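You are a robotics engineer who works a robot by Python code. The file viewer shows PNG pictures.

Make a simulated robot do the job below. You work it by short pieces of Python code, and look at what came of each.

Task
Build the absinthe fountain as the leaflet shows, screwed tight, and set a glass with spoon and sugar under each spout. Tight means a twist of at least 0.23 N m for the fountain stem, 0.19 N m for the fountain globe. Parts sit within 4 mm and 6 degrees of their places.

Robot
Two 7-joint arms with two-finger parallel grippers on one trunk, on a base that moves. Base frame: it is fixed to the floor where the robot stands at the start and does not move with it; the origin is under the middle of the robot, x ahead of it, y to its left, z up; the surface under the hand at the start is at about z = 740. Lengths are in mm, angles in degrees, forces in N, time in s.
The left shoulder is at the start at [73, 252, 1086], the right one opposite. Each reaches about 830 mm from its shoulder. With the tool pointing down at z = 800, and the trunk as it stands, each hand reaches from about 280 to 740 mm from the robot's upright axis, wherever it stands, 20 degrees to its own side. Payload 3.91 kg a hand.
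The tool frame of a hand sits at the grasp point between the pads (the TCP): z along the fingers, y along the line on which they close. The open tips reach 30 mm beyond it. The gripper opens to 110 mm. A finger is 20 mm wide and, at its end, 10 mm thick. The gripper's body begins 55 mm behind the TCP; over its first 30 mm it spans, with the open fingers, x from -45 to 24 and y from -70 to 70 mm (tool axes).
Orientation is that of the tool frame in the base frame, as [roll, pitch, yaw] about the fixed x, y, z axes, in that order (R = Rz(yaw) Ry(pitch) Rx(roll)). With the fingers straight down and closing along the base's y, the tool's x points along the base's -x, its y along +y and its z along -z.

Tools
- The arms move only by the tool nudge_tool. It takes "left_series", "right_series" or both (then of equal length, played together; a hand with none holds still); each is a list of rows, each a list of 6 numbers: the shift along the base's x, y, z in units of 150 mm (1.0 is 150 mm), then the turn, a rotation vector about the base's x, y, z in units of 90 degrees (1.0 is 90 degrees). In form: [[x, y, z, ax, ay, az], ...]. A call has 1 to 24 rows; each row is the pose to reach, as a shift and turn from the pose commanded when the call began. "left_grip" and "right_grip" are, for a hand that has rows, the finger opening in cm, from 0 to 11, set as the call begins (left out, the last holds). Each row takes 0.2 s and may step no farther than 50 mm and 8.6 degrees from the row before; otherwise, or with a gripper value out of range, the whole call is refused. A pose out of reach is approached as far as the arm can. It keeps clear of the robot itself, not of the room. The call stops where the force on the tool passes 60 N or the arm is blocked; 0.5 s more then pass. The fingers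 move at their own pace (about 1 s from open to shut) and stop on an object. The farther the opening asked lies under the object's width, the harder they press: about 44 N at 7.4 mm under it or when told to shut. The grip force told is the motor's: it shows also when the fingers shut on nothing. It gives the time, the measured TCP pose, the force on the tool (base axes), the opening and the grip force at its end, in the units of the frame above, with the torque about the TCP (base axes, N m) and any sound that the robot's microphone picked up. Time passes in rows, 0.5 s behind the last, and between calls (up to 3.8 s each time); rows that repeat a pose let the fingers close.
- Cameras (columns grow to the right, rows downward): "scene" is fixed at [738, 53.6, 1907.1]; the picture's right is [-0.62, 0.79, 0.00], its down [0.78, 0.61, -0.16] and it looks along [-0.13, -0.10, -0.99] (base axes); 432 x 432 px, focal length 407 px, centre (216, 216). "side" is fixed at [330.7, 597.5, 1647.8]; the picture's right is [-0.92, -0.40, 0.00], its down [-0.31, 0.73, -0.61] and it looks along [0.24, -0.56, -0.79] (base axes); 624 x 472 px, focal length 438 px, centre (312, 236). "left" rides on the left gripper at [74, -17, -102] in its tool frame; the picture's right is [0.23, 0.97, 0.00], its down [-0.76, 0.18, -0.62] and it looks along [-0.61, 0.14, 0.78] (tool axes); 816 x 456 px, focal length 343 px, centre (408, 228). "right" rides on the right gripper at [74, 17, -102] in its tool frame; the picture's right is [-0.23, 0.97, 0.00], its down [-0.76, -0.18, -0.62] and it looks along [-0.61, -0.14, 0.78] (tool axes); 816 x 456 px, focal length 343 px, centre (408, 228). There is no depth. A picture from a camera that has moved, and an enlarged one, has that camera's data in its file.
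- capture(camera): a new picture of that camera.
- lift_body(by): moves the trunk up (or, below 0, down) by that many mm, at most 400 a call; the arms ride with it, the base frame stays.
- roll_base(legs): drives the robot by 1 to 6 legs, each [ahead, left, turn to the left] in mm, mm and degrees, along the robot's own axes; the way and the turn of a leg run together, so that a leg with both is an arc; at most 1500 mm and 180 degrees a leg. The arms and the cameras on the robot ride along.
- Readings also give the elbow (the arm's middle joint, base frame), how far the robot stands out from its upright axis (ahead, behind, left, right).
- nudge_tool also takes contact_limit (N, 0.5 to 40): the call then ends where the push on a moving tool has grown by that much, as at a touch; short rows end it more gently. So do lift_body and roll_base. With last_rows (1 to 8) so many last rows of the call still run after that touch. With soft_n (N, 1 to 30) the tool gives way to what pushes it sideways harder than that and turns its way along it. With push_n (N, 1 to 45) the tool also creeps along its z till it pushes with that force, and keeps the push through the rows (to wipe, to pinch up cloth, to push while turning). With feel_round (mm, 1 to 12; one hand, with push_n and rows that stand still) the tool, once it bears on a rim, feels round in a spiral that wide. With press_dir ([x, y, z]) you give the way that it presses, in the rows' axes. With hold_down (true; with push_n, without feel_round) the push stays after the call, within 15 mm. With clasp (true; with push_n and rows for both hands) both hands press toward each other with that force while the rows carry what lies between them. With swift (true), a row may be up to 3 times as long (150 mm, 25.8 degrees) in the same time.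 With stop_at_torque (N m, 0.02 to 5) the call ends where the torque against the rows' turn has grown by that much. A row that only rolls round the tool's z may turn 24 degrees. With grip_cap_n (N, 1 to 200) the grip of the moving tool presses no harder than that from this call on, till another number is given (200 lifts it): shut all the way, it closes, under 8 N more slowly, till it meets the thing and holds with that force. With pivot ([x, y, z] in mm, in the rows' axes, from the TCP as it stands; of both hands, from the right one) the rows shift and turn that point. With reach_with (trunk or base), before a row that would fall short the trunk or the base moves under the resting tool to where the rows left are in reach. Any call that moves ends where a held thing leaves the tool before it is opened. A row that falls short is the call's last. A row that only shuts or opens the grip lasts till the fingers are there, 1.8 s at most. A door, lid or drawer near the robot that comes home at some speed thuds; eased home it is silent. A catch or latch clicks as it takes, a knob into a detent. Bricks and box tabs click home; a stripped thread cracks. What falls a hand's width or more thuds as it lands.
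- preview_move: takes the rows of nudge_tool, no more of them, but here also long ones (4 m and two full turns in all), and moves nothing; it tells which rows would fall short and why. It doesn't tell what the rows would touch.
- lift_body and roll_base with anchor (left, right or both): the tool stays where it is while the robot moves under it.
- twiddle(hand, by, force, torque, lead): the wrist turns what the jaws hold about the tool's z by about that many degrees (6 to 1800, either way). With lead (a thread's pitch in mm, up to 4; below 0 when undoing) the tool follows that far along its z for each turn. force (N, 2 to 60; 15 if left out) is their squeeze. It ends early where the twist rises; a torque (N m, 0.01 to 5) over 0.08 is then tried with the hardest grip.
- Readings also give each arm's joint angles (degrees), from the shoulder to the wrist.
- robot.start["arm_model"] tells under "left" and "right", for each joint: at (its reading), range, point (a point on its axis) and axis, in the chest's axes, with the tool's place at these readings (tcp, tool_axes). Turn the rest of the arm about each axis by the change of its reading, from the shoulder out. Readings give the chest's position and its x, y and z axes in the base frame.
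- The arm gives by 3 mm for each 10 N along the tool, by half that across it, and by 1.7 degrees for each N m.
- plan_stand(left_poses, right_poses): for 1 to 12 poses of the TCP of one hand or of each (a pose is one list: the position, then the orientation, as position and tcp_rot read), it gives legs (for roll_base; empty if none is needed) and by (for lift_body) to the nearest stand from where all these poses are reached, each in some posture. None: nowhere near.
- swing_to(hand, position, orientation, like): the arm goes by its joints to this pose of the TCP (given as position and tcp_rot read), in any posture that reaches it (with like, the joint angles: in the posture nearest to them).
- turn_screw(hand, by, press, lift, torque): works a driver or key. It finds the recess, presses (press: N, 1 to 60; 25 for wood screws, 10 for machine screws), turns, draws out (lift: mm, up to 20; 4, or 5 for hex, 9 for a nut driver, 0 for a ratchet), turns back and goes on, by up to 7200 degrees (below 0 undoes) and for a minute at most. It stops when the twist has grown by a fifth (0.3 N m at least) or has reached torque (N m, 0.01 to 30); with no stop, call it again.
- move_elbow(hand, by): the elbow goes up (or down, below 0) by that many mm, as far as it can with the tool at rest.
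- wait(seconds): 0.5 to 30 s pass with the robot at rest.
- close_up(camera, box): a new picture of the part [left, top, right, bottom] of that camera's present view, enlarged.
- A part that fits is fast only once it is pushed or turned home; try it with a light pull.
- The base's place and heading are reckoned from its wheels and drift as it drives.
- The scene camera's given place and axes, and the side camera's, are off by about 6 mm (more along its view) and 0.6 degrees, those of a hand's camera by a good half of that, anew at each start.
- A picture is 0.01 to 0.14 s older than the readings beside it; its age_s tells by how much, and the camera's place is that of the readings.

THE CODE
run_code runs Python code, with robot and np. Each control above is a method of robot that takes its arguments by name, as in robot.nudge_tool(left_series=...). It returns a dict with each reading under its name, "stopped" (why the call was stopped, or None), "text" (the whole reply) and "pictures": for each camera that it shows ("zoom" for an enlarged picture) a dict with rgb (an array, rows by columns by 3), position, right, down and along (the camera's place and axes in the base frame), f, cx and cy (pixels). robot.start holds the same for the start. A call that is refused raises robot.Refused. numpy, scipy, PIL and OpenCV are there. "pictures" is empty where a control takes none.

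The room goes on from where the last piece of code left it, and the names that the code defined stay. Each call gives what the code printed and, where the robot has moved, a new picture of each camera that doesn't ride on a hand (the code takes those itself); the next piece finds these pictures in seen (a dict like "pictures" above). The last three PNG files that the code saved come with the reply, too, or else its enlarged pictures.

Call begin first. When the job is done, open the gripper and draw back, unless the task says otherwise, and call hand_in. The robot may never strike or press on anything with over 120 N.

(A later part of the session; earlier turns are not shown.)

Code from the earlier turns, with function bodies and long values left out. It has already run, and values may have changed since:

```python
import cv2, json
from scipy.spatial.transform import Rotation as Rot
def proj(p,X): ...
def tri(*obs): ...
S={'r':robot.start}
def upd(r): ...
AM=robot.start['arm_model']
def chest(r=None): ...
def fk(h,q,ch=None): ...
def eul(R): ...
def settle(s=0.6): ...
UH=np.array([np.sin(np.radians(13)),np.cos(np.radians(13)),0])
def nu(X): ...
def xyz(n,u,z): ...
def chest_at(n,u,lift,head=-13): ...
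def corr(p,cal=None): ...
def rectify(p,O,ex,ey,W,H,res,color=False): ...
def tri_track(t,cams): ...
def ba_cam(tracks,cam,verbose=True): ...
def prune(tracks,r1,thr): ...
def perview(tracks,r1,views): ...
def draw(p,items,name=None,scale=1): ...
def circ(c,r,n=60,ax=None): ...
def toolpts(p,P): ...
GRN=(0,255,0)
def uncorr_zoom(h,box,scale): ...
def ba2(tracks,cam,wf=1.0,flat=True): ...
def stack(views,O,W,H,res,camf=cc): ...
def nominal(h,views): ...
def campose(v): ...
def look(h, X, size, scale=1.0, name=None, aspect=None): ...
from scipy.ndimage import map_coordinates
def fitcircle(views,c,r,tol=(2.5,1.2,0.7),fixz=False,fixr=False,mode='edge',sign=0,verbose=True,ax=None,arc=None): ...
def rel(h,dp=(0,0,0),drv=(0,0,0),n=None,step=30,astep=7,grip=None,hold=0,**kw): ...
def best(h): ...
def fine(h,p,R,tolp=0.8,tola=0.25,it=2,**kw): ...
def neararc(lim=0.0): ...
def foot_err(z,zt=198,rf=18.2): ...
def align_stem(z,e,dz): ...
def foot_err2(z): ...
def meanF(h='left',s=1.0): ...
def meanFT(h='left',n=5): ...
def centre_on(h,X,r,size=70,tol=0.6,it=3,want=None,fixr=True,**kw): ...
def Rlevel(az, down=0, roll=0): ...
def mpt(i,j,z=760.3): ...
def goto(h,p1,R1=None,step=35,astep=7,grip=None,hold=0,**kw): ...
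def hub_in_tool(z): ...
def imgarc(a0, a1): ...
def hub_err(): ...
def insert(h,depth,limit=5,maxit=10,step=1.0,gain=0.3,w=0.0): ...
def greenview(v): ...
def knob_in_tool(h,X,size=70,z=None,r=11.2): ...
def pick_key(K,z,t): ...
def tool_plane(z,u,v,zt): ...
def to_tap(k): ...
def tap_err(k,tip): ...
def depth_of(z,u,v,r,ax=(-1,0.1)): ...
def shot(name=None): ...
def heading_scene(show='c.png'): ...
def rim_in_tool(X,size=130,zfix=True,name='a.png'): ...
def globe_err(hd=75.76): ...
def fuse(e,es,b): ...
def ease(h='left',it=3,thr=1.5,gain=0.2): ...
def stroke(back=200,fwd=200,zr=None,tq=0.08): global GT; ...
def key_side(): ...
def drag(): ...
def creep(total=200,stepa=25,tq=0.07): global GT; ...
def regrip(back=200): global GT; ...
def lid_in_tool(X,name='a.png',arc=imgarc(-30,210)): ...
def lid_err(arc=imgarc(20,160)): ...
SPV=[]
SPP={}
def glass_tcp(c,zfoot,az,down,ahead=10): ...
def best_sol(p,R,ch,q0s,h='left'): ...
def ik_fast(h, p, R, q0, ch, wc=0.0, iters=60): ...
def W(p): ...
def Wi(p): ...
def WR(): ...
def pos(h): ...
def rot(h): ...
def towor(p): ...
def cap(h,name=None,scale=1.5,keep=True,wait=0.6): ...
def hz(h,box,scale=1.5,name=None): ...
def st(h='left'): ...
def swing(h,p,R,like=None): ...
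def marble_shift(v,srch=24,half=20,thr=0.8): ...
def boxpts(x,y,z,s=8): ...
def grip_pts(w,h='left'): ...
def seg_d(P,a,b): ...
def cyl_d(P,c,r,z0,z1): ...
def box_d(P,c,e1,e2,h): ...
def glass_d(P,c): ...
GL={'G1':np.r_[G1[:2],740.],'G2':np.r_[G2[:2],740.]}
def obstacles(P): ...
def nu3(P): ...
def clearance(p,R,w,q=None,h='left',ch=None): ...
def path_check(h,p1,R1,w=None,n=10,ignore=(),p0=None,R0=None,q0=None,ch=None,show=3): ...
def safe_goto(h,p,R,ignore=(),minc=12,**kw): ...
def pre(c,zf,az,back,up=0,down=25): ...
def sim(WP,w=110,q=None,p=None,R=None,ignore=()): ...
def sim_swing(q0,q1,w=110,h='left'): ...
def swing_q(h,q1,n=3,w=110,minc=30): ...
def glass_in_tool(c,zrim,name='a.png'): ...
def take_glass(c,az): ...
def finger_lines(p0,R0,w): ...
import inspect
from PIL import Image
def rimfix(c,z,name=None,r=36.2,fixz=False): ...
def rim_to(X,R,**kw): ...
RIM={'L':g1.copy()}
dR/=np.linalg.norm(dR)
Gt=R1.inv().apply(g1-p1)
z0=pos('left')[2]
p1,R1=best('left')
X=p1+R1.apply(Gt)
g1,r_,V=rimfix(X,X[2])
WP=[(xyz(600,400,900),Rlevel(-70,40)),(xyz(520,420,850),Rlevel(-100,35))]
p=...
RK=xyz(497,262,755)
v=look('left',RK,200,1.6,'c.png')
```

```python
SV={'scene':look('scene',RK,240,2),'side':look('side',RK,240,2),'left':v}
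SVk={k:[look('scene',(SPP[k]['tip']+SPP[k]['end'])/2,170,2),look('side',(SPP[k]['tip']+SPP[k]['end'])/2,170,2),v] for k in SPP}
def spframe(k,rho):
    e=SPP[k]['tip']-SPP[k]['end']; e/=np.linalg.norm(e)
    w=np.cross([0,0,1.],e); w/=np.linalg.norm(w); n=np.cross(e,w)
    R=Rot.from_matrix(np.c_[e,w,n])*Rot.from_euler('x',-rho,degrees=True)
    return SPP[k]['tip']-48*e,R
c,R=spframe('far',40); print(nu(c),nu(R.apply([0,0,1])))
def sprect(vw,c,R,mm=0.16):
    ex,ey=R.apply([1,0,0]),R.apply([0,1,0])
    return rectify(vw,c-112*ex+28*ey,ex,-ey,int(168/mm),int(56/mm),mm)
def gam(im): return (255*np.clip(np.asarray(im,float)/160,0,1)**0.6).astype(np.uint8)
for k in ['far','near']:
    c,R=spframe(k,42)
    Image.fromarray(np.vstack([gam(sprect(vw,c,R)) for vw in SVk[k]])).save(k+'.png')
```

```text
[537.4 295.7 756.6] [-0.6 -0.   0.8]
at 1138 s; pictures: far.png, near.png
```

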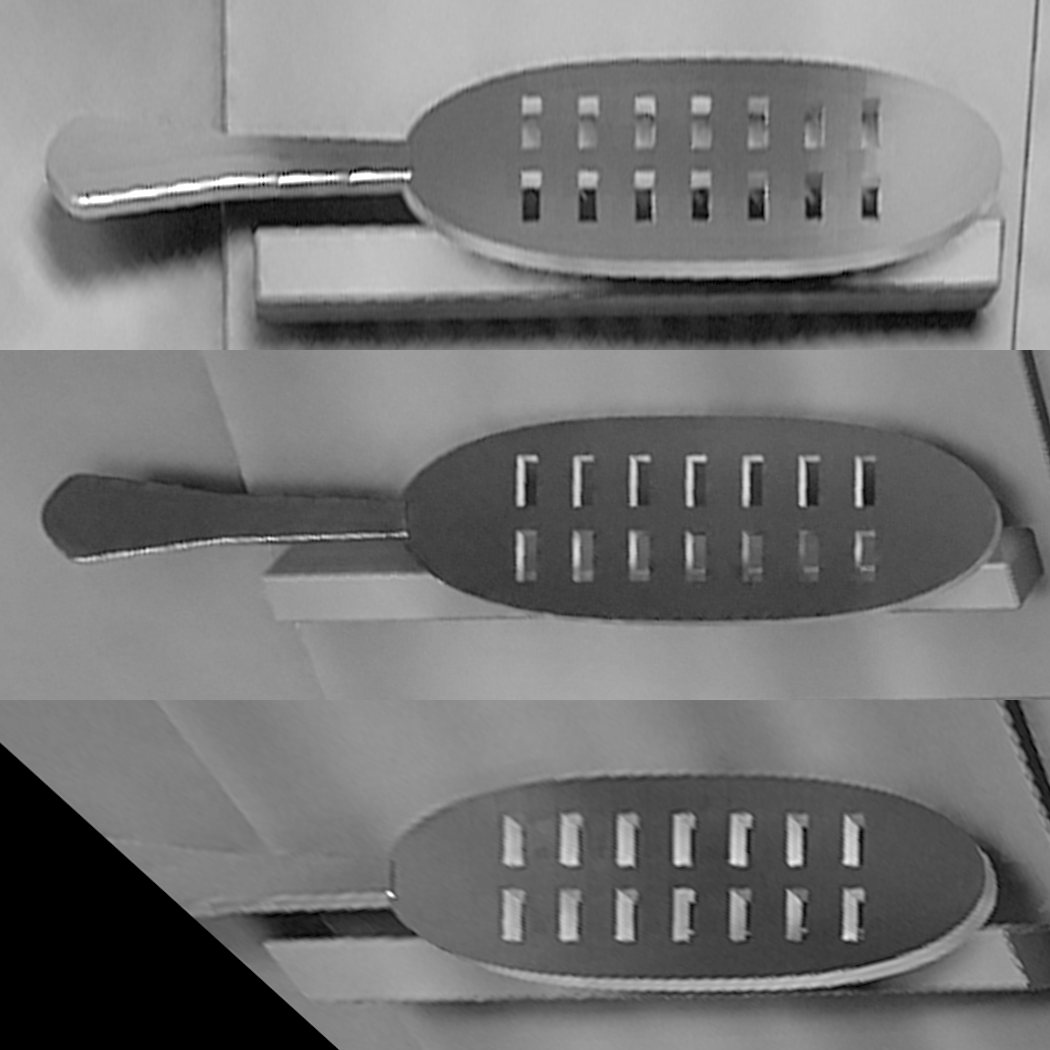

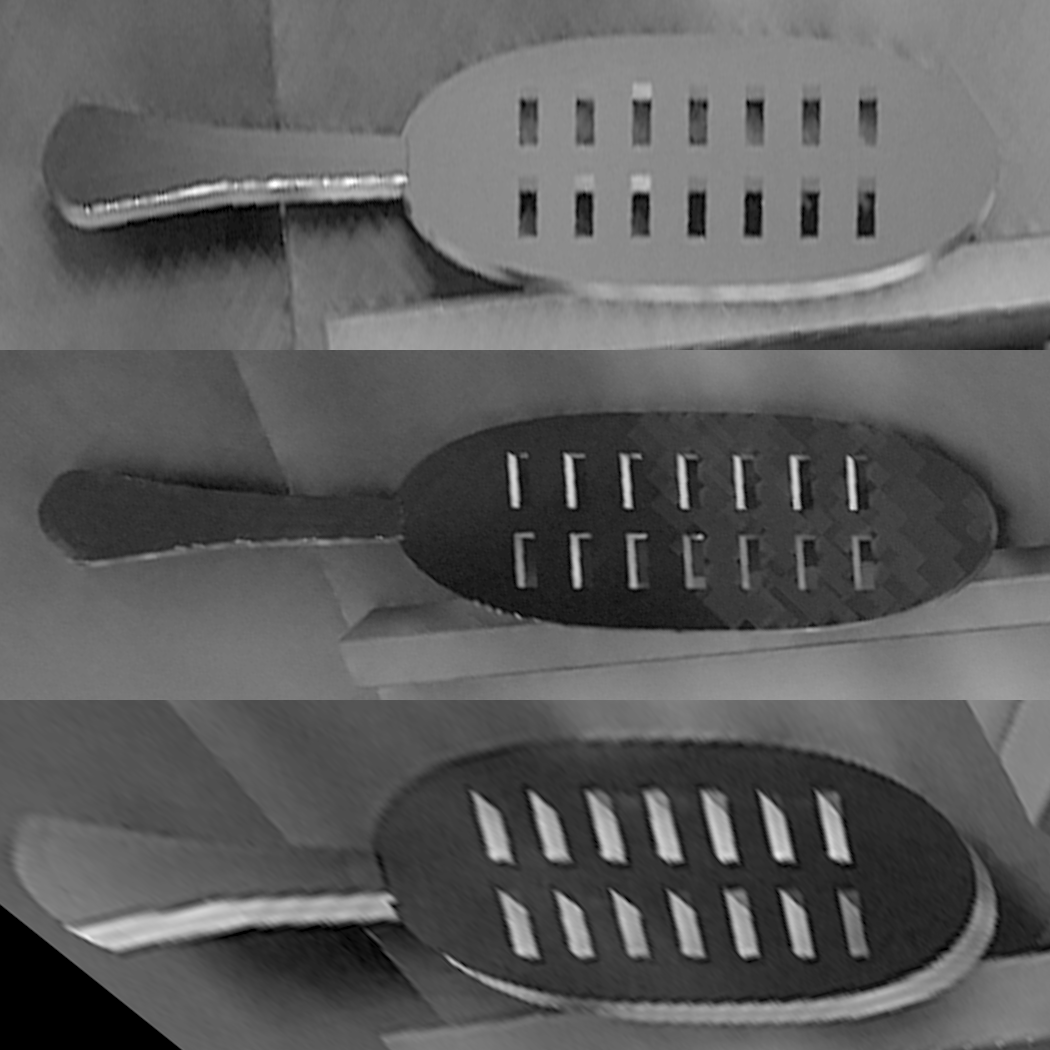

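```python
from scipy.optimize import minimize
from scipy.interpolate import PchipInterpolator
SM={'a':48.0,'b':16.1,'p':2.35,'t':2.6,'h':[3.3,3.5,4.3,6.9],'end':-105.3}
def spoon_model(M=None):
    M=M or SM; a,b,p=M['a'],M['b'],M['p']
    th=np.linspace(-np.pi*0.95,np.pi*0.95,400); x=a*np.sign(np.cos(th))*np.abs(np.cos(th))**(2/p); y=b*np.sign(np.sin(th))*np.abs(np.sin(th))**(2/p)
    bl=np.c_[x,y]
    f=PchipInterpolator([-99.5,-80,-65,-48.5],M['h'][::-1]); xs=np.linspace(-48.5,-99.5,60)
    up=np.c_[xs,f(xs)]; t=np.linspace(0,1,20)[1:]; e=np.c_[-99.5+(M['end']+99.5)*(1-(1-t)**1.9),M['h'][3]*(1-t)]
    up=np.vstack([up,e]); hd=np.vstack([up,up[::-1][1:]*[1,-1]])
    def res(C,ds):
        s=np.r_[0,np.cumsum(np.linalg.norm(np.diff(C,axis=0),axis=1))]; q=np.arange(ds/2,s[-1],ds)
        g=lambda q:np.c_[np.interp(q,s,C[:,0]),np.interp(q,s,C[:,1])]
        T=g(q+0.3)-g(q-0.3); T/=np.linalg.norm(T,axis=1)[:,None]; return g(q),T
    P1,T1=res(bl,1.5); P2,T2=res(hd,1.0)
    P=np.vstack([P1,P2]);T=np.vstack([T1,T2]); sl=[];st_=[]
    for cx in np.arange(-27,28,9.):
        for s in(1,-1):
            for dx in(-1.7,1.7):
                for yy in(4,8): sl.append([cx+dx,s*yy]); st_.append([0,1])
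            for yy in (2,10): sl.append([cx,s*yy]); st_.append([1,0])
    z=lambda A:np.c_[A,np.zeros(len(A))]
    return z(P),z(T),z(np.array(sl)),z(np.array(st_,float)),z(np.vstack([bl,hd,bl[:1]]))
def spoon_items(c,R,col=GRN):
    P,T,SL,ST,OUT=spoon_model(); it=[(c+R.apply(OUT),col,'line')]
    for cx in np.arange(-27,28,9.):
        for s in(1,-1): it.append((c+R.apply([[cx-1.7,2*s,0],[cx+1.7,2*s,0],[cx+1.7,10*s,0],[cx-1.7,10*s,0],[cx-1.7,2*s,0]]),col,'line'))
    return it
def gradimgs(vw,X,sig):
    s=max(0.8,sig*vw['f']/((X-vw['position'])@vw['along'])); im=np.log(np.asarray(vw['rgb']).astype(np.float32).mean(2)+10)
    g=cv2.GaussianBlur(im,(0,0),s); return cv2.Sobel(g,cv2.CV_32F,1,0)*s/8,cv2.Sobel(g,cv2.CV_32F,0,1)*s/8
def spscore(vw,G,c,R,mod,t,mask=None):
    P,T,SL,ST,_=mod
    if mask is not None: k=mask(P);P=P[k];T=T[k]
    Pw=c+R.apply(P);Tw=R.apply(T); n=R.apply([0,0,1]); m=np.cross(Tw,n); d=Pw-vw['position']; d/=np.linalg.norm(d,axis=1)[:,None]
    wv=np.clip(-(m*d).sum(1)*4,0,1)
    A=np.vstack([Pw,Pw-t*n,c+R.apply(SL)]);B=np.vstack([Tw,Tw,R.apply(ST)]);w=np.r_[np.ones(len(P)),wv*0.7,np.ones(len(SL))*0.7]
    uv=proj(vw,A);tv=proj(vw,A+B*0.5)-uv; tv/=np.linalg.norm(tv,axis=1)[:,None]+1e-9; uv=uv-0.5
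    gx=map_coordinates(G[0],[uv[:,1],uv[:,0]],order=1);gy=map_coordinates(G[1],[uv[:,1],uv[:,0]],order=1)
    return (w*np.sqrt(np.abs(gx*tv[:,1]-gy*tv[:,0])+1e-3)).sum()/w.sum()
def spfit(views,c,R,sigs=(1.0,0.5,0.25),free=(0,1,2,3,4,5),shift=(),mask=None,world=False,verbose=True):
    mod=spoon_model(); free=list(free); x=np.zeros(len(free)+2*len(shift)); sc=np.array([1,1,1,3,1,1.])
    def pose(x):
        y=np.zeros(6);y[free]=x[:len(free)];y*=sc
        return (c+y[:3],Rot.from_rotvec(np.radians(y[3:]))*R) if world else (c+R.apply(y[:3]),R*Rot.from_rotvec(np.radians(y[3:])))
    def off(x,i):
        if i not in shift: return 0
        j=len(free)+2*list(shift).index(i); return x[j]*np.asarray(views[i]['right'])+x[j+1]*np.asarray(views[i]['down'])
    for sg in sigs:
        G=[gradimgs(vw,c,sg) for vw in views]
        def f(x):
            c1,R1=pose(x); return -sum(spscore(vw,g,c1+off(x,i),R1,mod,SM['t'],mask) for i,(vw,g) in enumerate(zip(views,G)))
        for rep in range(2):
            s=minimize(f,x,method='Nelder-Mead',options=dict(initial_simplex=np.vstack([x,x+np.eye(len(x))*sg*1.2]),xatol=0.02,fatol=1e-5,maxfev=1500)); x=s.x
    c1,R1=pose(x)
    if verbose: spinfo(c1,R1); print('   score',round(-s.fun/len(views),3),'shifts',x[len(free):].round(1))
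    return c1,R1,[off(x,i) for i in range(len(views))]
def spinfo(c,R):
    e=R.apply([1,0,0]);w=R.apply([0,1,0])
    print('spoon c nu',nu(c).round(2).tolist(),'head',round(np.degrees(np.arctan2(e[1],e[0])),2),'pitch',round(np.degrees(np.arcsin(e[2])),2),'roll',round(np.degrees(np.arcsin(w[2])),2))
def spshow(views,c,R,name,offs=None,mm=0.16):
    ims=[];ex,ey=R.apply([1,0,0]),R.apply([0,1,0])
    for i,vw in enumerate(views):
        im=cv2.cvtColor(gam(sprect(vw,c+(0 if offs is None else offs[i]),R,mm)),cv2.COLOR_GRAY2RGB)
        for X,_,_ in spoon_items(np.zeros(3),Rot.identity()):
            uv=np.c_[(X[:,0]+112)/mm,(28-X[:,1])/mm]; cv2.polylines(im,[np.round(uv*16).astype(np.int32)],False,(0,255,0),1,cv2.LINE_AA,4)
        ims.append(im)
    Image.fromarray(np.vstack(ims)).save(name)
SPO={}
for k,rho in [('far',42),('near',30)]:
    c,R=spframe(k,rho); c=c+R.apply([0,1.2,0])
    c,R,_=spfit(SVk[k][:2],c,R)
    c,R,o=spfit(SVk[k],c,R,shift=(2,),sigs=(2,1,.5,.25)) if False else (c,R,None)
    SPO[k]=(c,R); spshow(SVk[k],c,R,k+'.png',o)
```

```text
spoon c nu [536.44, 295.77, 756.37] head 79.04 pitch 0.16 roll -37.08
   score 0.354 shifts []
spoon c nu [456.98, 281.24, 755.22] head 75.36 pitch 2.22 roll -27.52
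   score 0.318 shifts []
at 1138 s; pictures: far.png, near.png
```

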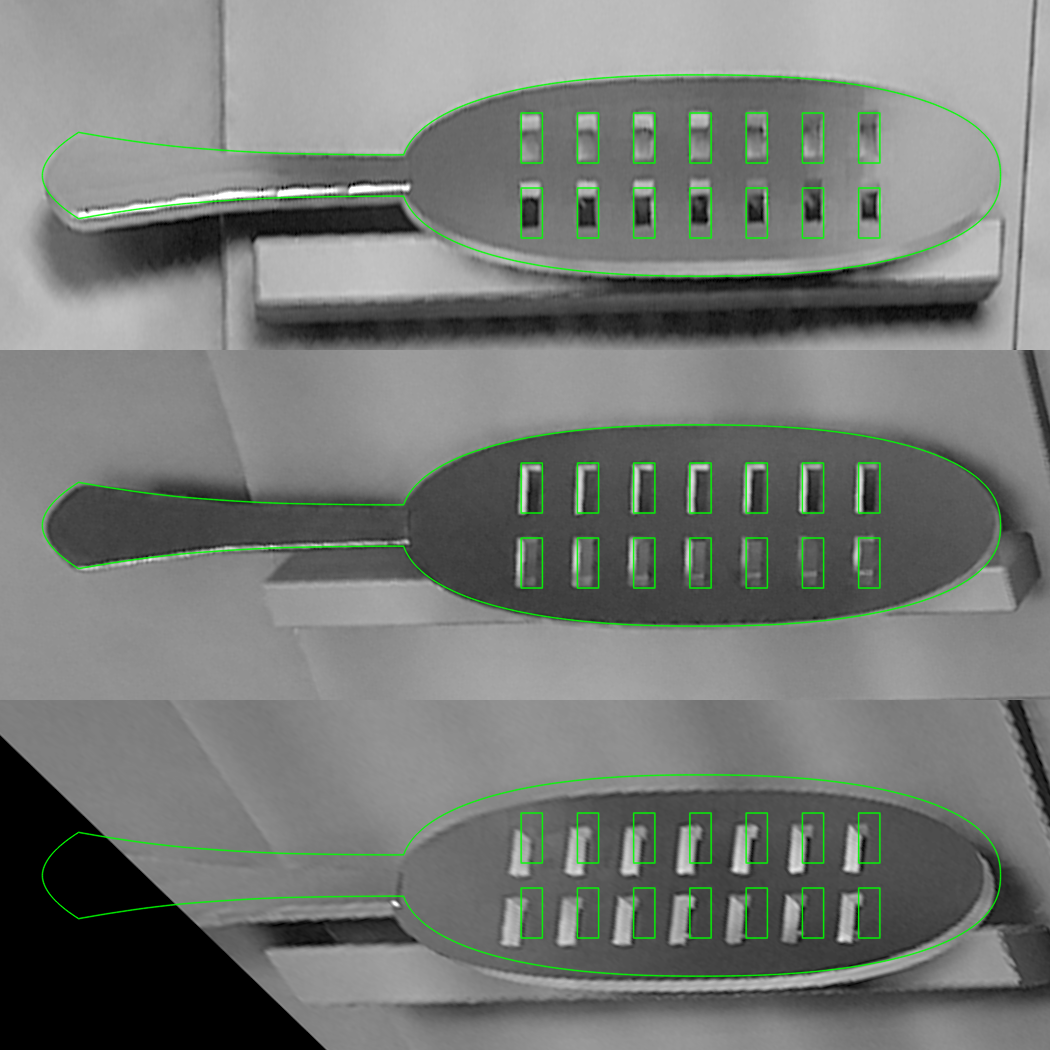

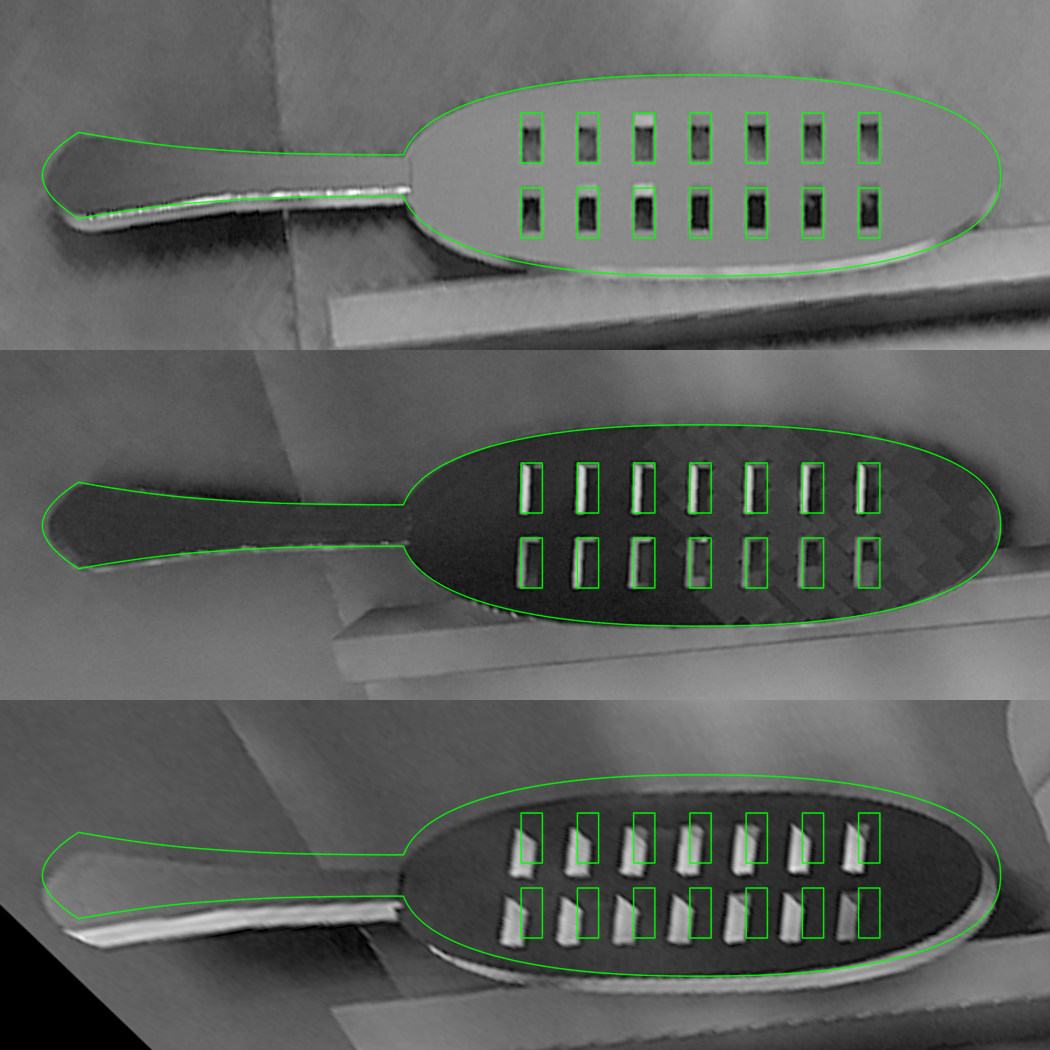

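```python
SM.update(a=47.8,b=16.0,p=2.3,t=3.0,end=-105.0)
for k,rho in [('far',42),('near',32)]:
    c,R=SPO[k]; cur=-np.degrees(np.arcsin(R.apply([0,1,0])[2]))
    R=R*Rot.from_euler('x',-(rho-cur),degrees=True); c=c+[0,0,1.0]
    c,R,o=spfit(SVk[k],c,R,shift=(0,2),free=(0,1,4,5),sigs=(1.2,.6,.3))
    c,R,o=spfit(SVk[k],c,R,shift=(0,2),free=(0,1,3,4,5),sigs=(.5,.25))
    SPO[k]=(c,R); spshow(SVk[k],c,R,k+'.png',o)
    # triangulate the centre from the two fixed views
    X,e=tri(*[(vw,*proj(vw,c+oo)) for vw,oo in zip(SVk[k][:2],o[:2])]); print('  tri2',nu(X),e)
    X3,e=tri(*[(vw,*proj(vw,c+oo)) for vw,oo in zip(SVk[k],o)]); print('  tri3',nu(X3),e)
    SPO[k]=(X,R)
```

```text
spoon c nu [535.74, 295.44, 756.74] head 79.35 pitch 0.53 roll -42.0
   score 0.335 shifts [ 0.2  0.  -1.6 -0.5]
spoon c nu [535.99, 295.49, 756.96] head 79.33 pitch 1.01 roll -40.88
   score 0.339 shifts [ 0.3 -0.  -1.1 -2.1]
  tri2 [535.8 295.7 757.4] [0.0, 0.0]
  tri3 [536.3 295.5 758.5] [0.4, 1.0, 1.3]
spoon c nu [456.77, 281.02, 756.08] head 75.48 pitch 2.99 roll -31.98
   score 0.366 shifts [ 0.3  0.1 -1.1 -2.1]
spoon c nu [456.78, 280.99, 756.09] head 75.5 pitch 3.15 roll -29.69
   score 0.281 shifts [ 0.3  0.1  1.2 -0. ]
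  tri2 [456.7 281.2 756.5] [0.1, 0.1]
  tri3 [456.4 281.4 757. ] [0.4, 0.1, 0.5]
at 1138 s; pictures: far.png, near.png
```

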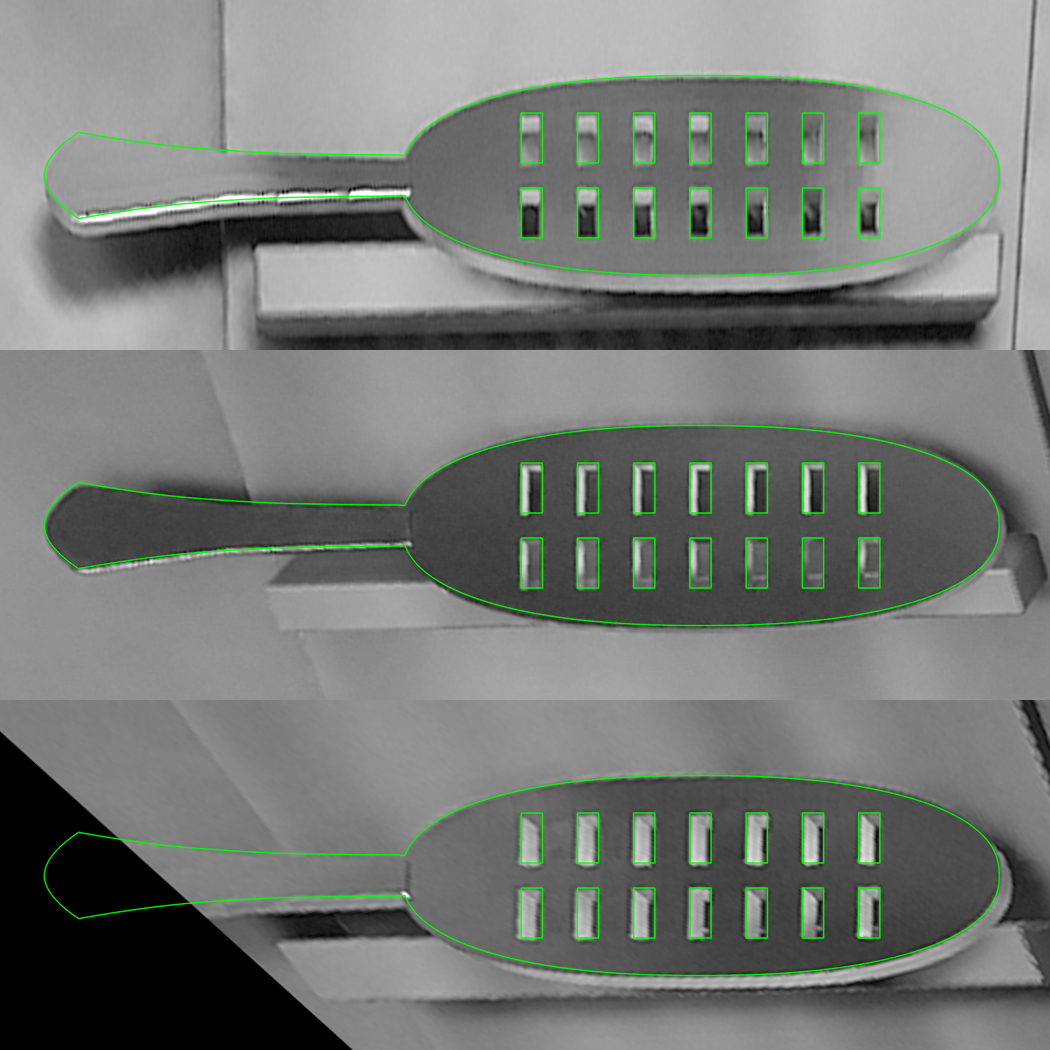

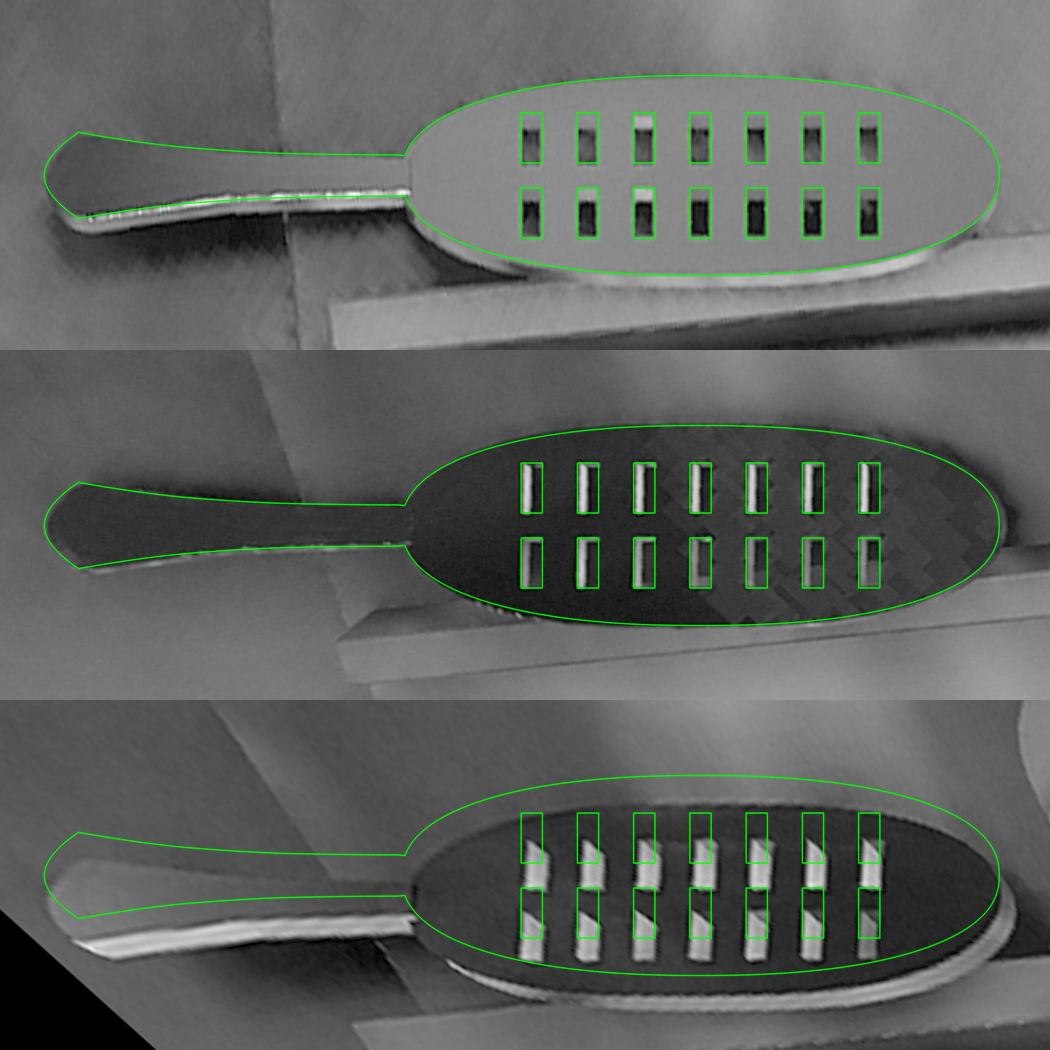

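```python
def sp_tool(c,R,s=-88,d=5,relroll=0,beta=0,flip=False):
    # tool pose for pinching the handle at s; tips d below the handle's mid-plane; camera toward the handle's end (flip: toward the blade)
    g=c+R.apply([s,0,-1.7]); Rs=R*Rot.from_euler('x',relroll,degrees=True)
    B=Rot.from_matrix(np.c_[[-1,0,0],[0,1,0],[0,0,-1]]) if not flip else Rot.from_matrix(np.c_[[1,0,0],[0,-1,0],[0,0,-1]])
    Rt=Rs*Rot.from_euler('y',-beta,degrees=True)*B
    return g-Rt.apply([0,0,30-d]),Rt
HEAD={'L':75.25+45+180-360,'R':75.25+135-180}
def sp_goal(k,up=0): return np.r_[RIM[k][:2],RIM[k][2]+1.0+3.0+up],Rot.from_euler('z',HEAD[k],degrees=True)
print(HEAD)
def postures(p,R,w=20,n=40,ignore=(),h='left',top=4,ch=None):
    ch=ch or chest(); rg=np.array(AM[h]['range']); rs=np.random.RandomState(1); out=[]
    for i in range(n):
        q,e,_,m=ik_fast(h,Wi(p),WR().inv()*R,rs.uniform(rg[:,0]*.7,rg[:,1]*.7),ch,wc=5,iters=70)
        if e<1 and not any(np.abs(q-o[0]).max()<40 for o in out):
            cl={k:d for k,d in clearance(p,R,w,q,h,ch).items() if k[1] not in ignore and k not in ignore}; k=min(cl,key=cl.get); out.append((q,m,k,cl[k]))
    out.sort(key=lambda o:-o[1])
    for q,m,k,d in out[:top]: print('   q',np.round(q).astype(int).tolist(),'mg',round(m),k,round(d),'elb',nu(W(fk(h,q,ch)[2][3])).round())
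    return out
for k,rr in [('far',13),('near',16)]:
    p,R=sp_tool(*SPO[k],relroll=rr); print(k,nu(p),nu(R.apply([0,0,1])),nu(R.apply([1,0,0]))); postures(p,R,ignore=[('finger','table'),('finger','rack')])
for k in 'LR':
  for rr in (0,15):
    p,R=sp_tool(*sp_goal(k),relroll=rr); print(k,rr,nu(p)); postures(p,R)
```

```text
{'L': -59.75, 'R': 30.25}
far [528.8 206.9 776.7] [ 0.5  0.  -0.9] [ 0. -1. -0.]
   q [91, 31, -126, 132, 19, -87, -149] mg 12 ('body', 'rack') 26 elb [ 542.  468. 1059.]
   q [0, 5, -28, 132, -20, -86, 115] mg 12 ('body', 'rack') 26 elb [171. 329. 864.]
   q [-2, 1, -26, 132, 159, 84, -69] mg 5 ('body', 'rack') 26 elb [162. 308. 867.]
   q [84, 34, -119, 132, -163, 89, 25] mg 1 ('body', 'rack') 26 elb [ 520.  484. 1036.]
near [449.3 192.2 774.4] [ 0.2  0.  -1. ] [-0.  -1.  -0.1]
   q [-13, -9, -26, 137, 152, 93, -82] mg 7 ('body', 'rack') 51 elb [109. 252. 898.]
   q [89, 26, -127, 137, 31, -88, -147] mg 7 ('body', 'rack') 51 elb [ 551.  440. 1047.]
   q [74, 33, -112, 137, -154, 95, 19] mg 7 ('body', 'rack') 51 elb [497. 476. 994.]
   q [-9, -2, -30, 137, -24, -97, 106] mg 7 ('body', 'rack') 51 elb [125. 292. 883.]
L 0 [737.6 521.3 918.4]
   q [108, 63, -98, 84, 89, -79, -26] mg 36 ('body', 'manifold') 37 elb [ 446.  602. 1168.]
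   q [-44, 125, 39, 84, 108, -62, -29] mg 22 ('body', 'manifold') 37 elb [ 467.  580. 1245.]
   q [79, 60, -55, 84, 74, -94, -28] mg 21 ('body', 'manifold') 37 elb [ 438.  593. 1096.]
   q [77, 59, -51, 84, -108, 96, 152] mg 19 ('body', 'manifold') 37 elb [ 437.  591. 1088.]
L 15 [732.9 516.9 917.5]
   q [107, 67, -97, 98, 71, -75, -12] mg 40 ('body', 'manifold') 37 elb [ 425.  613. 1165.]
   q [-40, 122, 36, 98, 85, -56, -8] mg 25 ('body', 'manifold') 37 elb [ 450.  590. 1253.]
   q [70, 62, -48, 98, 58, -91, -20] mg 24 ('body', 'manifold') 37 elb [ 413.  602. 1080.]
   q [61, 57, -34, 98, -128, 97, 156] mg 16 ('body', 'manifold') 37 elb [ 412.  588. 1047.]
R 0 [725.  156.4 917.8]
   q [102, 24, -90, 92, -99, 87, -69] mg 28 ('forearm', 'globe') 14 elb [ 582.  429. 1130.]
   q [94, 24, -79, 92, 74, -94, 109] mg 21 ('forearm', 'globe') 15 elb [ 575.  425. 1094.]
R 15 [729.5 151.7 916.9]
   q [109, 14, -101, 77, -86, 93, -74] mg 22 ('forearm', 'globe') 18 elb [ 600.  371. 1162.]
   q [106, 14, -96, 77, 90, -96, 106] mg 19 ('forearm', 'globe') 16 elb [ 599.  373. 1147.]
at 1138 s; pictures: none, as the robot has not moved
```

```python
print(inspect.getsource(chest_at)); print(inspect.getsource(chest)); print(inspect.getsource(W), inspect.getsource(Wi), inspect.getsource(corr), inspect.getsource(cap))
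print({k:v for k,v in S['r'].items() if k not in('text','pictures')})
PL=xyz(430,-400,760)
a=look('scene',PL,130,1.6,'a.png'); 
```

```text
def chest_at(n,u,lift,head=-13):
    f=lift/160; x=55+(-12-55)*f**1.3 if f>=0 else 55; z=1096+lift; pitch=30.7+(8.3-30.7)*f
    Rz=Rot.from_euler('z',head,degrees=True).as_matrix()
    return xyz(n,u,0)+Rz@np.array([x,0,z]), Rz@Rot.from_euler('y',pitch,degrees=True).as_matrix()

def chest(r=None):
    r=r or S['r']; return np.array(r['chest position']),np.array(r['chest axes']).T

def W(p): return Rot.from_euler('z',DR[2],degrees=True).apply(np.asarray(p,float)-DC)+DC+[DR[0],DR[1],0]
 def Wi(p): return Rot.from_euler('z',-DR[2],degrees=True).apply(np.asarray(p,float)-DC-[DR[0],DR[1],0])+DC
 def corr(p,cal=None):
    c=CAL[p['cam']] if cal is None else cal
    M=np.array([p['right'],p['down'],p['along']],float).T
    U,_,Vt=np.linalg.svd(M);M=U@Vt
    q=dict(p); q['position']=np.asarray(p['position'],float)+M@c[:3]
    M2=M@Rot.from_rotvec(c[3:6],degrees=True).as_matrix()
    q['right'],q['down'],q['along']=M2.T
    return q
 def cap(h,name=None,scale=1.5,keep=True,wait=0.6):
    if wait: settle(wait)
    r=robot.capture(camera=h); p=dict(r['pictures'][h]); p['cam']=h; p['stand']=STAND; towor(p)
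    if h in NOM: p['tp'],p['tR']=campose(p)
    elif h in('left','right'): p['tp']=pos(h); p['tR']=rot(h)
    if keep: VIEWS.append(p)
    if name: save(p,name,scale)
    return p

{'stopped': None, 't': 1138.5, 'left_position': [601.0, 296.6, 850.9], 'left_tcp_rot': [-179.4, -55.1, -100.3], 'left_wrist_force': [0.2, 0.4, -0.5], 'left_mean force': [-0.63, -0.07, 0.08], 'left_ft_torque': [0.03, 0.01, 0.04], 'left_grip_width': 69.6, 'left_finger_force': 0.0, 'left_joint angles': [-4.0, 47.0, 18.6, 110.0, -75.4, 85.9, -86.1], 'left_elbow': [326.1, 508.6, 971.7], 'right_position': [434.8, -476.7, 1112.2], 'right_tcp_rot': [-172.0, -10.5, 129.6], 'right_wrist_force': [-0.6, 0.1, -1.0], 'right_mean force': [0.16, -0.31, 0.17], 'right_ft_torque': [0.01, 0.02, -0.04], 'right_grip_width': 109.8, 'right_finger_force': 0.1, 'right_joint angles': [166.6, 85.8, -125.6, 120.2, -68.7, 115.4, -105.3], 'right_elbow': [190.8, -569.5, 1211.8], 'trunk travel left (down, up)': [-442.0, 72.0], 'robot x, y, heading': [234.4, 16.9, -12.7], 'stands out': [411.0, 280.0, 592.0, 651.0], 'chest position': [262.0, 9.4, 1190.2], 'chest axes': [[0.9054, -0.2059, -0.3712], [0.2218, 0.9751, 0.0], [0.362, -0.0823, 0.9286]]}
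at 1138 s; pictures: a.png
```

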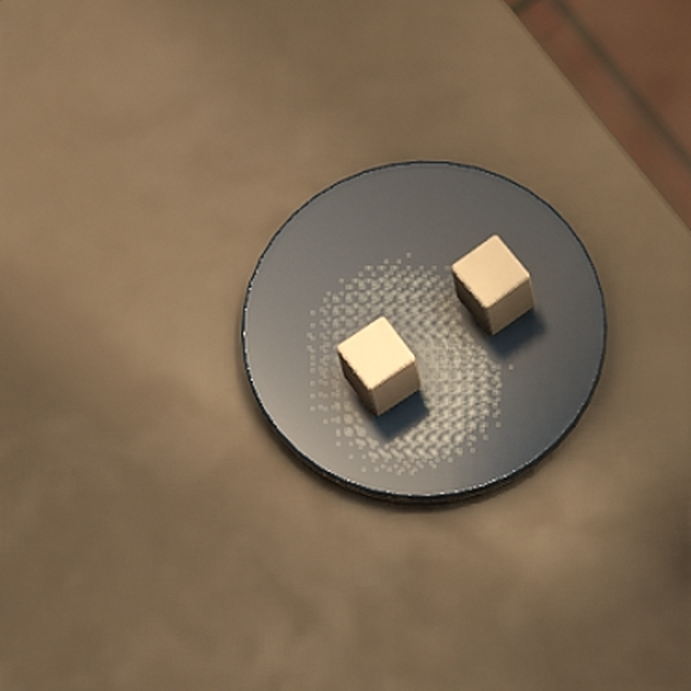

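```python
import time
def post2(p,R,ch,w=20,n=14,ignore=(),h='left'):
    rg=np.array(AM[h]['range']); rs=np.random.RandomState(1); out=[]
    for i in range(n):
        q,e,_,m=ik_fast(h,p,R,rs.uniform(rg[:,0]*.7,rg[:,1]*.7),ch,wc=5,iters=45)
        if e<1 and not any(np.abs(q-o[0]).max()<30 for o in out):
            cl={k:d for k,d in clearance(p,R,w,q,h,ch).items() if k[0] in('forearm','upper','wrist')}; k=min(cl,key=cl.get); out.append((q,m,k,cl[k]))
    out.sort(key=lambda o:-min(o[1],o[3])); return out
KP={'far':sp_tool(*SPO['far'],relroll=13),'near':sp_tool(*SPO['near'],relroll=16),'L':sp_tool(*sp_goal('L'),relroll=14),'R':sp_tool(*sp_goal('R'),relroll=14)}
t0=time.time()
for (n_,u_,lf) in [(100,69,130),(100,-80,130),(150,-80,130),(150,-200,130),(220,-200,130)]:
    ch=chest_at(n_,u_,lf); print('== stand',n_,u_,lf)
    for k,(p,R) in KP.items():
        o=post2(p,R,ch); print('  ',k,' | '.join(f"{np.round(q).astype(int).tolist()} mg{m:.0f} c{d:.0f}" for q,m,kk,d in o[:3]))
print(time.time()-t0)
```

```text
== stand 100 69 130
   far [16, 5, -26, 105, -8, -82, 119] mg28 c98 | [90, 25, -127, 105, 31, -62, -158] mg14 c105 | [57, 34, -85, 105, -160, 76, -9] mg4 c105
   near [13, 7, -31, 112, -4, -98, 119] mg17 c118 | [53, 33, -83, 112, -150, 86, -13] mg14 c120 | [91, 23, -128, 112, 45, -63, -163] mg9 c120
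   L [97, 37, -106, 47, 88, -65, -34] mg41 c42 | [76, 34, -51, 47, -132, 82, 139] mg32 c42 | [75, 33, -45, 47, 43, -83, -43] mg32 c42
   R 
== stand 100 -80 130
   far [12, 22, -13, 109, 11, -76, 112] mg35 c102 | [11, -5, 9, 109, -2, -78, 81] mg18 c99 | [96, 46, -136, 109, 24, -47, -164] mg8 c105
   near [25, 49, -47, 117, 29, -81, 140] mg27 c120 | [7, 25, -16, 117, 14, -92, 113] mg23 c120 | [4, -5, 6, 117, -5, -95, 80] mg18 c118
   L 
   R 
== stand 150 -80 130
   far [2, 23, -11, 117, 9, -76, 112] mg27 c102 | [90, 52, -132, 117, 17, -54, -164] mg8 c105 | [18, 49, -42, 117, -164, 69, -35] mg0 c105
   near [17, 52, -46, 125, 24, -81, 144] mg19 c120 | [-2, 26, -15, 125, 12, -91, 114] mg19 c120 | [-5, -4, 5, 125, -4, -93, 81] mg19 c119
   L [76, 45, -48, 38, -126, 76, 121] mg36 c42 | [73, 43, -38, 38, 46, -78, -61] mg36 c42 | [82, 48, -69, 38, 69, -71, -56] mg36 c42
   R [91, 20, -91, 52, -99, 94, -104] mg21 c70 | [78, 16, -58, 52, 52, -107, 70] mg8 c70 | [70, -19, 32, 52, -49, -107, 29] mg4 c70
== stand 150 -200 130
   far [-2, 35, 1, 111, 26, -67, 104] mg33 c102 | [14, 66, -38, 111, 29, -50, 141] mg31 c105 | [12, -9, 35, 111, 8, -82, 56] mg14 c35
   near [-9, 39, 1, 120, 29, -80, 106] mg24 c105 | [19, 74, -50, 120, 37, -58, 143] mg24 c120 | [-6, 57, -14, 120, -146, 70, -56] mg18 c115
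   L 
   R [93, 31, -94, 51, -97, 90, -115] mg25 c70 | [72, -10, 41, 51, -53, -104, 17] mg11 c30 | [76, 27, -53, 51, 49, -105, 58] mg10 c70
== stand 220 -200 130
   far [-17, 34, 7, 120, 26, -63, 105] mg24 c105 | [-1, -7, 34, 120, 16, -81, 58] mg16 c43 | [5, 76, -42, 120, 16, -45, 159] mg13 c105
   near [-25, 38, 7, 128, 27, -75, 107] mg16 c109 | [-9, -7, 32, 128, 10, -92, 58] mg16 c42 | [16, 82, -60, 128, 24, -52, 157] mg15 c120
   L [78, 50, -44, 20, -123, 71, 99] mg18 c41 | [75, 42, 5, 20, 13, -75, -88] mg18 c39 | [77, 48, -33, 20, 48, -72, -82] mg18 c41
   R [89, 44, -89, 78, -101, 93, -102] mg22 c70 | [74, 42, -64, 78, 65, -104, 74] mg11 c69 | [-64, 145, 43, 78, 109, -69, 76] mg2 c70
11.174437046051025
at 1138 s; pictures: none, as the robot has not moved
```

```python
Q0={'far':[12,22,-13,109,11,-76,112],'near':[12,22,-13,109,11,-76,112],'L':[70,62,-48,98,58,-91,-20],'R':[74,42,-64,78,65,-104,74]}
def kp(beta): return {'far':sp_tool(*SPO['far'],relroll=13,beta=beta),'near':sp_tool(*SPO['near'],relroll=16,beta=beta),'L':sp_tool(*sp_goal('L'),relroll=14,beta=beta),'R':sp_tool(*sp_goal('R'),relroll=14,beta=beta)}
for beta in (0,12):
  KP=kp(beta)
  for (n_,u_,lf) in [(140,-20,160),(170,-20,160),(200,-20,160),(170,-100,160),(200,-100,160),(225,-100,160),(225,-100,110)]:
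    ch=chest_at(n_,u_,lf); s=f'b{beta} {n_} {u_} {lf}:'
    for k,(p,R) in KP.items():
        q,e,_,m=ik_fast('left',p,R,Q0[k],ch,wc=5,iters=60)
        cl={kk:d for kk,d in clearance(p,R,20,q,'left',ch).items() if kk[0]!='finger'}; kk=min(cl,key=cl.get)
        s+=f"\n      {k} {np.round(q).astype(int).tolist()} mg{m:.0f} e{e:.0f} {kk} {cl[kk]:.0f}"
    print(s)
```

```text
b0 140 -20 160:
      far [4, 16, -20, 108, 1, -73, 116] mg36 e0 ('body', 'rack') 26
      near [0, 18, -23, 115, 4, -89, 116] mg26 e0 ('body', 'rack') 51
      L [72, 39, -56, 37, 56, -73, -52] mg35 e0 ('body', 'manifold') 37
      R [82, -2, -72, 18, 61, -92, 63] mg16 e0 ('body', 'manifold') 36
b0 170 -20 160:
      far [-1, 15, -18, 112, -1, -73, 115] mg32 e0 ('body', 'rack') 26
      near [-5, 19, -23, 120, 3, -89, 117] mg24 e0 ('body', 'rack') 51
      L [66, 47, -55, 53, 57, -75, -45] mg40 e0 ('body', 'manifold') 37
      R [81, 11, -84, 46, 73, -94, 78] mg21 e0 ('body', 'manifold') 36
b0 200 -20 160:
      far [-7, 15, -17, 117, -3, -73, 115] mg27 e0 ('body', 'rack') 26
      near [-11, 18, -22, 123, 0, -88, 116] mg21 e0 ('body', 'rack') 51
      L [62, 54, -55, 64, 59, -76, -40] mg39 e0 ('body', 'manifold') 37
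      R [82, 18, -88, 60, 77, -94, 87] mg21 e0 ('body', 'manifold') 36
b0 170 -100 160:
      far [-4, 25, -11, 112, 10, -69, 112] mg32 e0 ('body', 'rack') 26
      near [-9, 27, -13, 120, 13, -84, 112] mg24 e0 ('body', 'rack') 51
      L [74, 42, -54, 25, 59, -69, -66] mg23 e0 ('body', 'manifold') 37
      R [81, 21, -83, 51, 73, -94, 74] mg21 e0 ('body', 'manifold') 36
b0 200 -100 160:
      far [-9, 25, -9, 116, 9, -68, 113] mg28 e0 ('body', 'rack') 26
      near [-15, 28, -12, 124, 12, -82, 113] mg20 e0 ('body', 'rack') 51
      L [66, 52, -53, 46, 61, -72, -56] mg43 e0 ('body', 'manifold') 37
      R [81, 27, -87, 64, 76, -93, 81] mg22 e0 ('body', 'manifold') 36
b0 225 -100 160:
      far [-14, 25, -8, 120, 8, -67, 112] mg24 e0 ('body', 'rack') 26
      near [-19, 29, -12, 127, 10, -80, 114] mg17 e0 ('body', 'rack') 51
      L [61, 58, -53, 56, 63, -72, -52] mg43 e0 ('body', 'manifold') 37
      R [81, 31, -88, 73, 77, -93, 86] mg22 e0 ('body', 'manifold') 36
b0 225 -100 110:
      far [-12, 26, -4, 132, 10, -74, 113] mg12 e0 ('body', 'rack') 26
      near [-18, 30, -8, 138, 12, -87, 115] mg6 e0 ('body', 'rack') 51
      L [66, 65, -49, 69, 65, -78, -48] mg37 e0 ('body', 'manifold') 37
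      R [96, 37, -93, 85, 84, -95, 92] mg20 e0 ('body', 'manifold') 36
b12 140 -20 160:
      far [5, 9, -21, 105, -17, -79, 118] mg32 e0 ('body', 'rack') 21
      near [-1, 7, -22, 112, -16, -94, 111] mg21 e0 ('body', 'rack') 47
      L [67, 45, -51, 44, 66, -67, -56] mg42 e0 ('body', 'manifold') 56
      R [81, 7, -83, 43, 60, -92, 79] mg23 e0 ('body', 'manifold') 55
b12 170 -20 160:
      far [0, 8, -20, 110, -19, -79, 118] mg31 e0 ('body', 'rack') 21
      near [-6, 7, -22, 117, -18, -93, 111] mg22 e0 ('body', 'rack') 47
      L [61, 52, -51, 57, 67, -67, -50] mg48 e0 ('body', 'manifold') 56
      R [81, 14, -88, 58, 65, -93, 88] mg22 e0 ('body', 'manifold') 55
b12 200 -20 160:
      far [-5, 8, -20, 114, -21, -79, 117] mg30 e0 ('body', 'rack') 21
      near [-12, 7, -22, 120, -21, -92, 111] mg23 e0 ('body', 'rack') 47
      L [56, 59, -50, 67, 69, -66, -45] mg49 e0 ('body', 'manifold') 56
      R [82, 18, -91, 69, 67, -94, 95] mg21 e0 ('body', 'manifold') 55
b12 170 -100 160:
      far [-2, 16, -12, 111, -9, -75, 114] mg33 e0 ('body', 'rack') 21
      near [-8, 18, -15, 119, -6, -90, 110] mg25 e0 ('body', 'rack') 47
      L [69, 47, -49, 30, 71, -65, -72] mg28 e0 ('body', 'manifold') 56
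      R [80, 24, -86, 64, 63, -92, 83] mg23 e0 ('body', 'manifold') 55
b12 200 -100 160:
      far [-8, 16, -11, 116, -10, -75, 113] mg28 e0 ('body', 'rack') 21
      near [-14, 18, -15, 123, -8, -89, 111] mg21 e0 ('body', 'rack') 47
      L [61, 56, -49, 47, 74, -65, -64] mg45 e0 ('body', 'manifold') 56
      R [81, 29, -89, 74, 65, -93, 89] mg22 e0 ('body', 'manifold') 55
b12 225 -100 160:
      far [-12, 16, -10, 119, -11, -73, 113] mg25 e0 ('body', 'rack') 21
      near [-18, 18, -14, 126, -10, -87, 111] mg18 e0 ('body', 'rack') 47
      L [56, 62, -49, 57, 76, -64, -60] mg51 e0 ('body', 'manifold') 56
      R [81, 32, -91, 82, 66, -93, 94] mg22 e0 ('body', 'manifold') 55
b12 225 -100 110:
      far [-9, 17, -9, 131, -10, -82, 112] mg13 e0 ('body', 'rack') 21
      near [-16, 18, -12, 138, -10, -95, 109] mg6 e0 ('body', 'rack') 47
      L [60, 70, -44, 69, 77, -69, -55] mg46 e0 ('body', 'manifold') 56
      R [97, 37, -96, 93, 73, -95, 100] mg20 e0 ('body', 'manifold') 55
at 1138 s; pictures: none, as the robot has not moved
```

```python
safe_goto('left',xyz(530,450,930),Rlevel(-85,35),step=20,astep=4); st('left')
r=upd(robot.lift_body(by=66)); print(r['stopped'], r['trunk travel left (down, up)'], r['chest position']); st('left')
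r=upd(robot.roll_base(legs=[[-45,-109,0]])); print(r['stopped'], r['robot x, y, heading'], nu(np.r_[r['robot x, y, heading'][:2],0])); settle(); st('left'); st('right')
```

```text
left nu [530.2, 449.1, 929.7] [179.7, -54.7, -85.3] F [-0.8, 0.7, 0.0] T [0.01, -0.01, -0.02] w 69.6 gf 0.0 q [-9.5, 47.0, 35.2, 118.6, -72.2, 83.8, -69.2] elb [181.0, 574.0, 988.0]
None [-508.0, 6.0] [222.4, 18.6, 1256.0]
left nu [529.2, 449.6, 994.8] [179.4, -54.8, -84.9] F [-0.1, 0.1, 0.2] T [0.04, 0.01, -0.02] w 69.6 gf 0.1 q [-13.5, 50.6, 26.7, 112.8, -72.8, 81.5, -68.7] elb [178.0, 583.0, 1056.0]
None [163.7, -75.9, -12.8] [176.6 -37.1   0. ]
left nu [483.9, 341.8, 995.5] [179.6, -55.0, -85.0] F [0.1, -0.4, 0.2] T [0.05, -0.02, 0.01] w 69.6 gf 0.1 q [-13.5, 50.6, 26.7, 112.8, -72.8, 81.5, -68.6] elb [133.0, 482.0, 1055.0]
right nu [489.9, -478.5, 1178.2] [-172.0, -10.5, 129.5] F [-0.4, -0.1, -0.6] T [0.05, -0.01, -0.01] w 109.8 gf 0.0 q [121.8, 80.6, -95.3, 112.8, -71.7, 115.2, -106.9] elb [270.0, -614.0, 1281.0]
at 1145 s; pictures: scene, side
```

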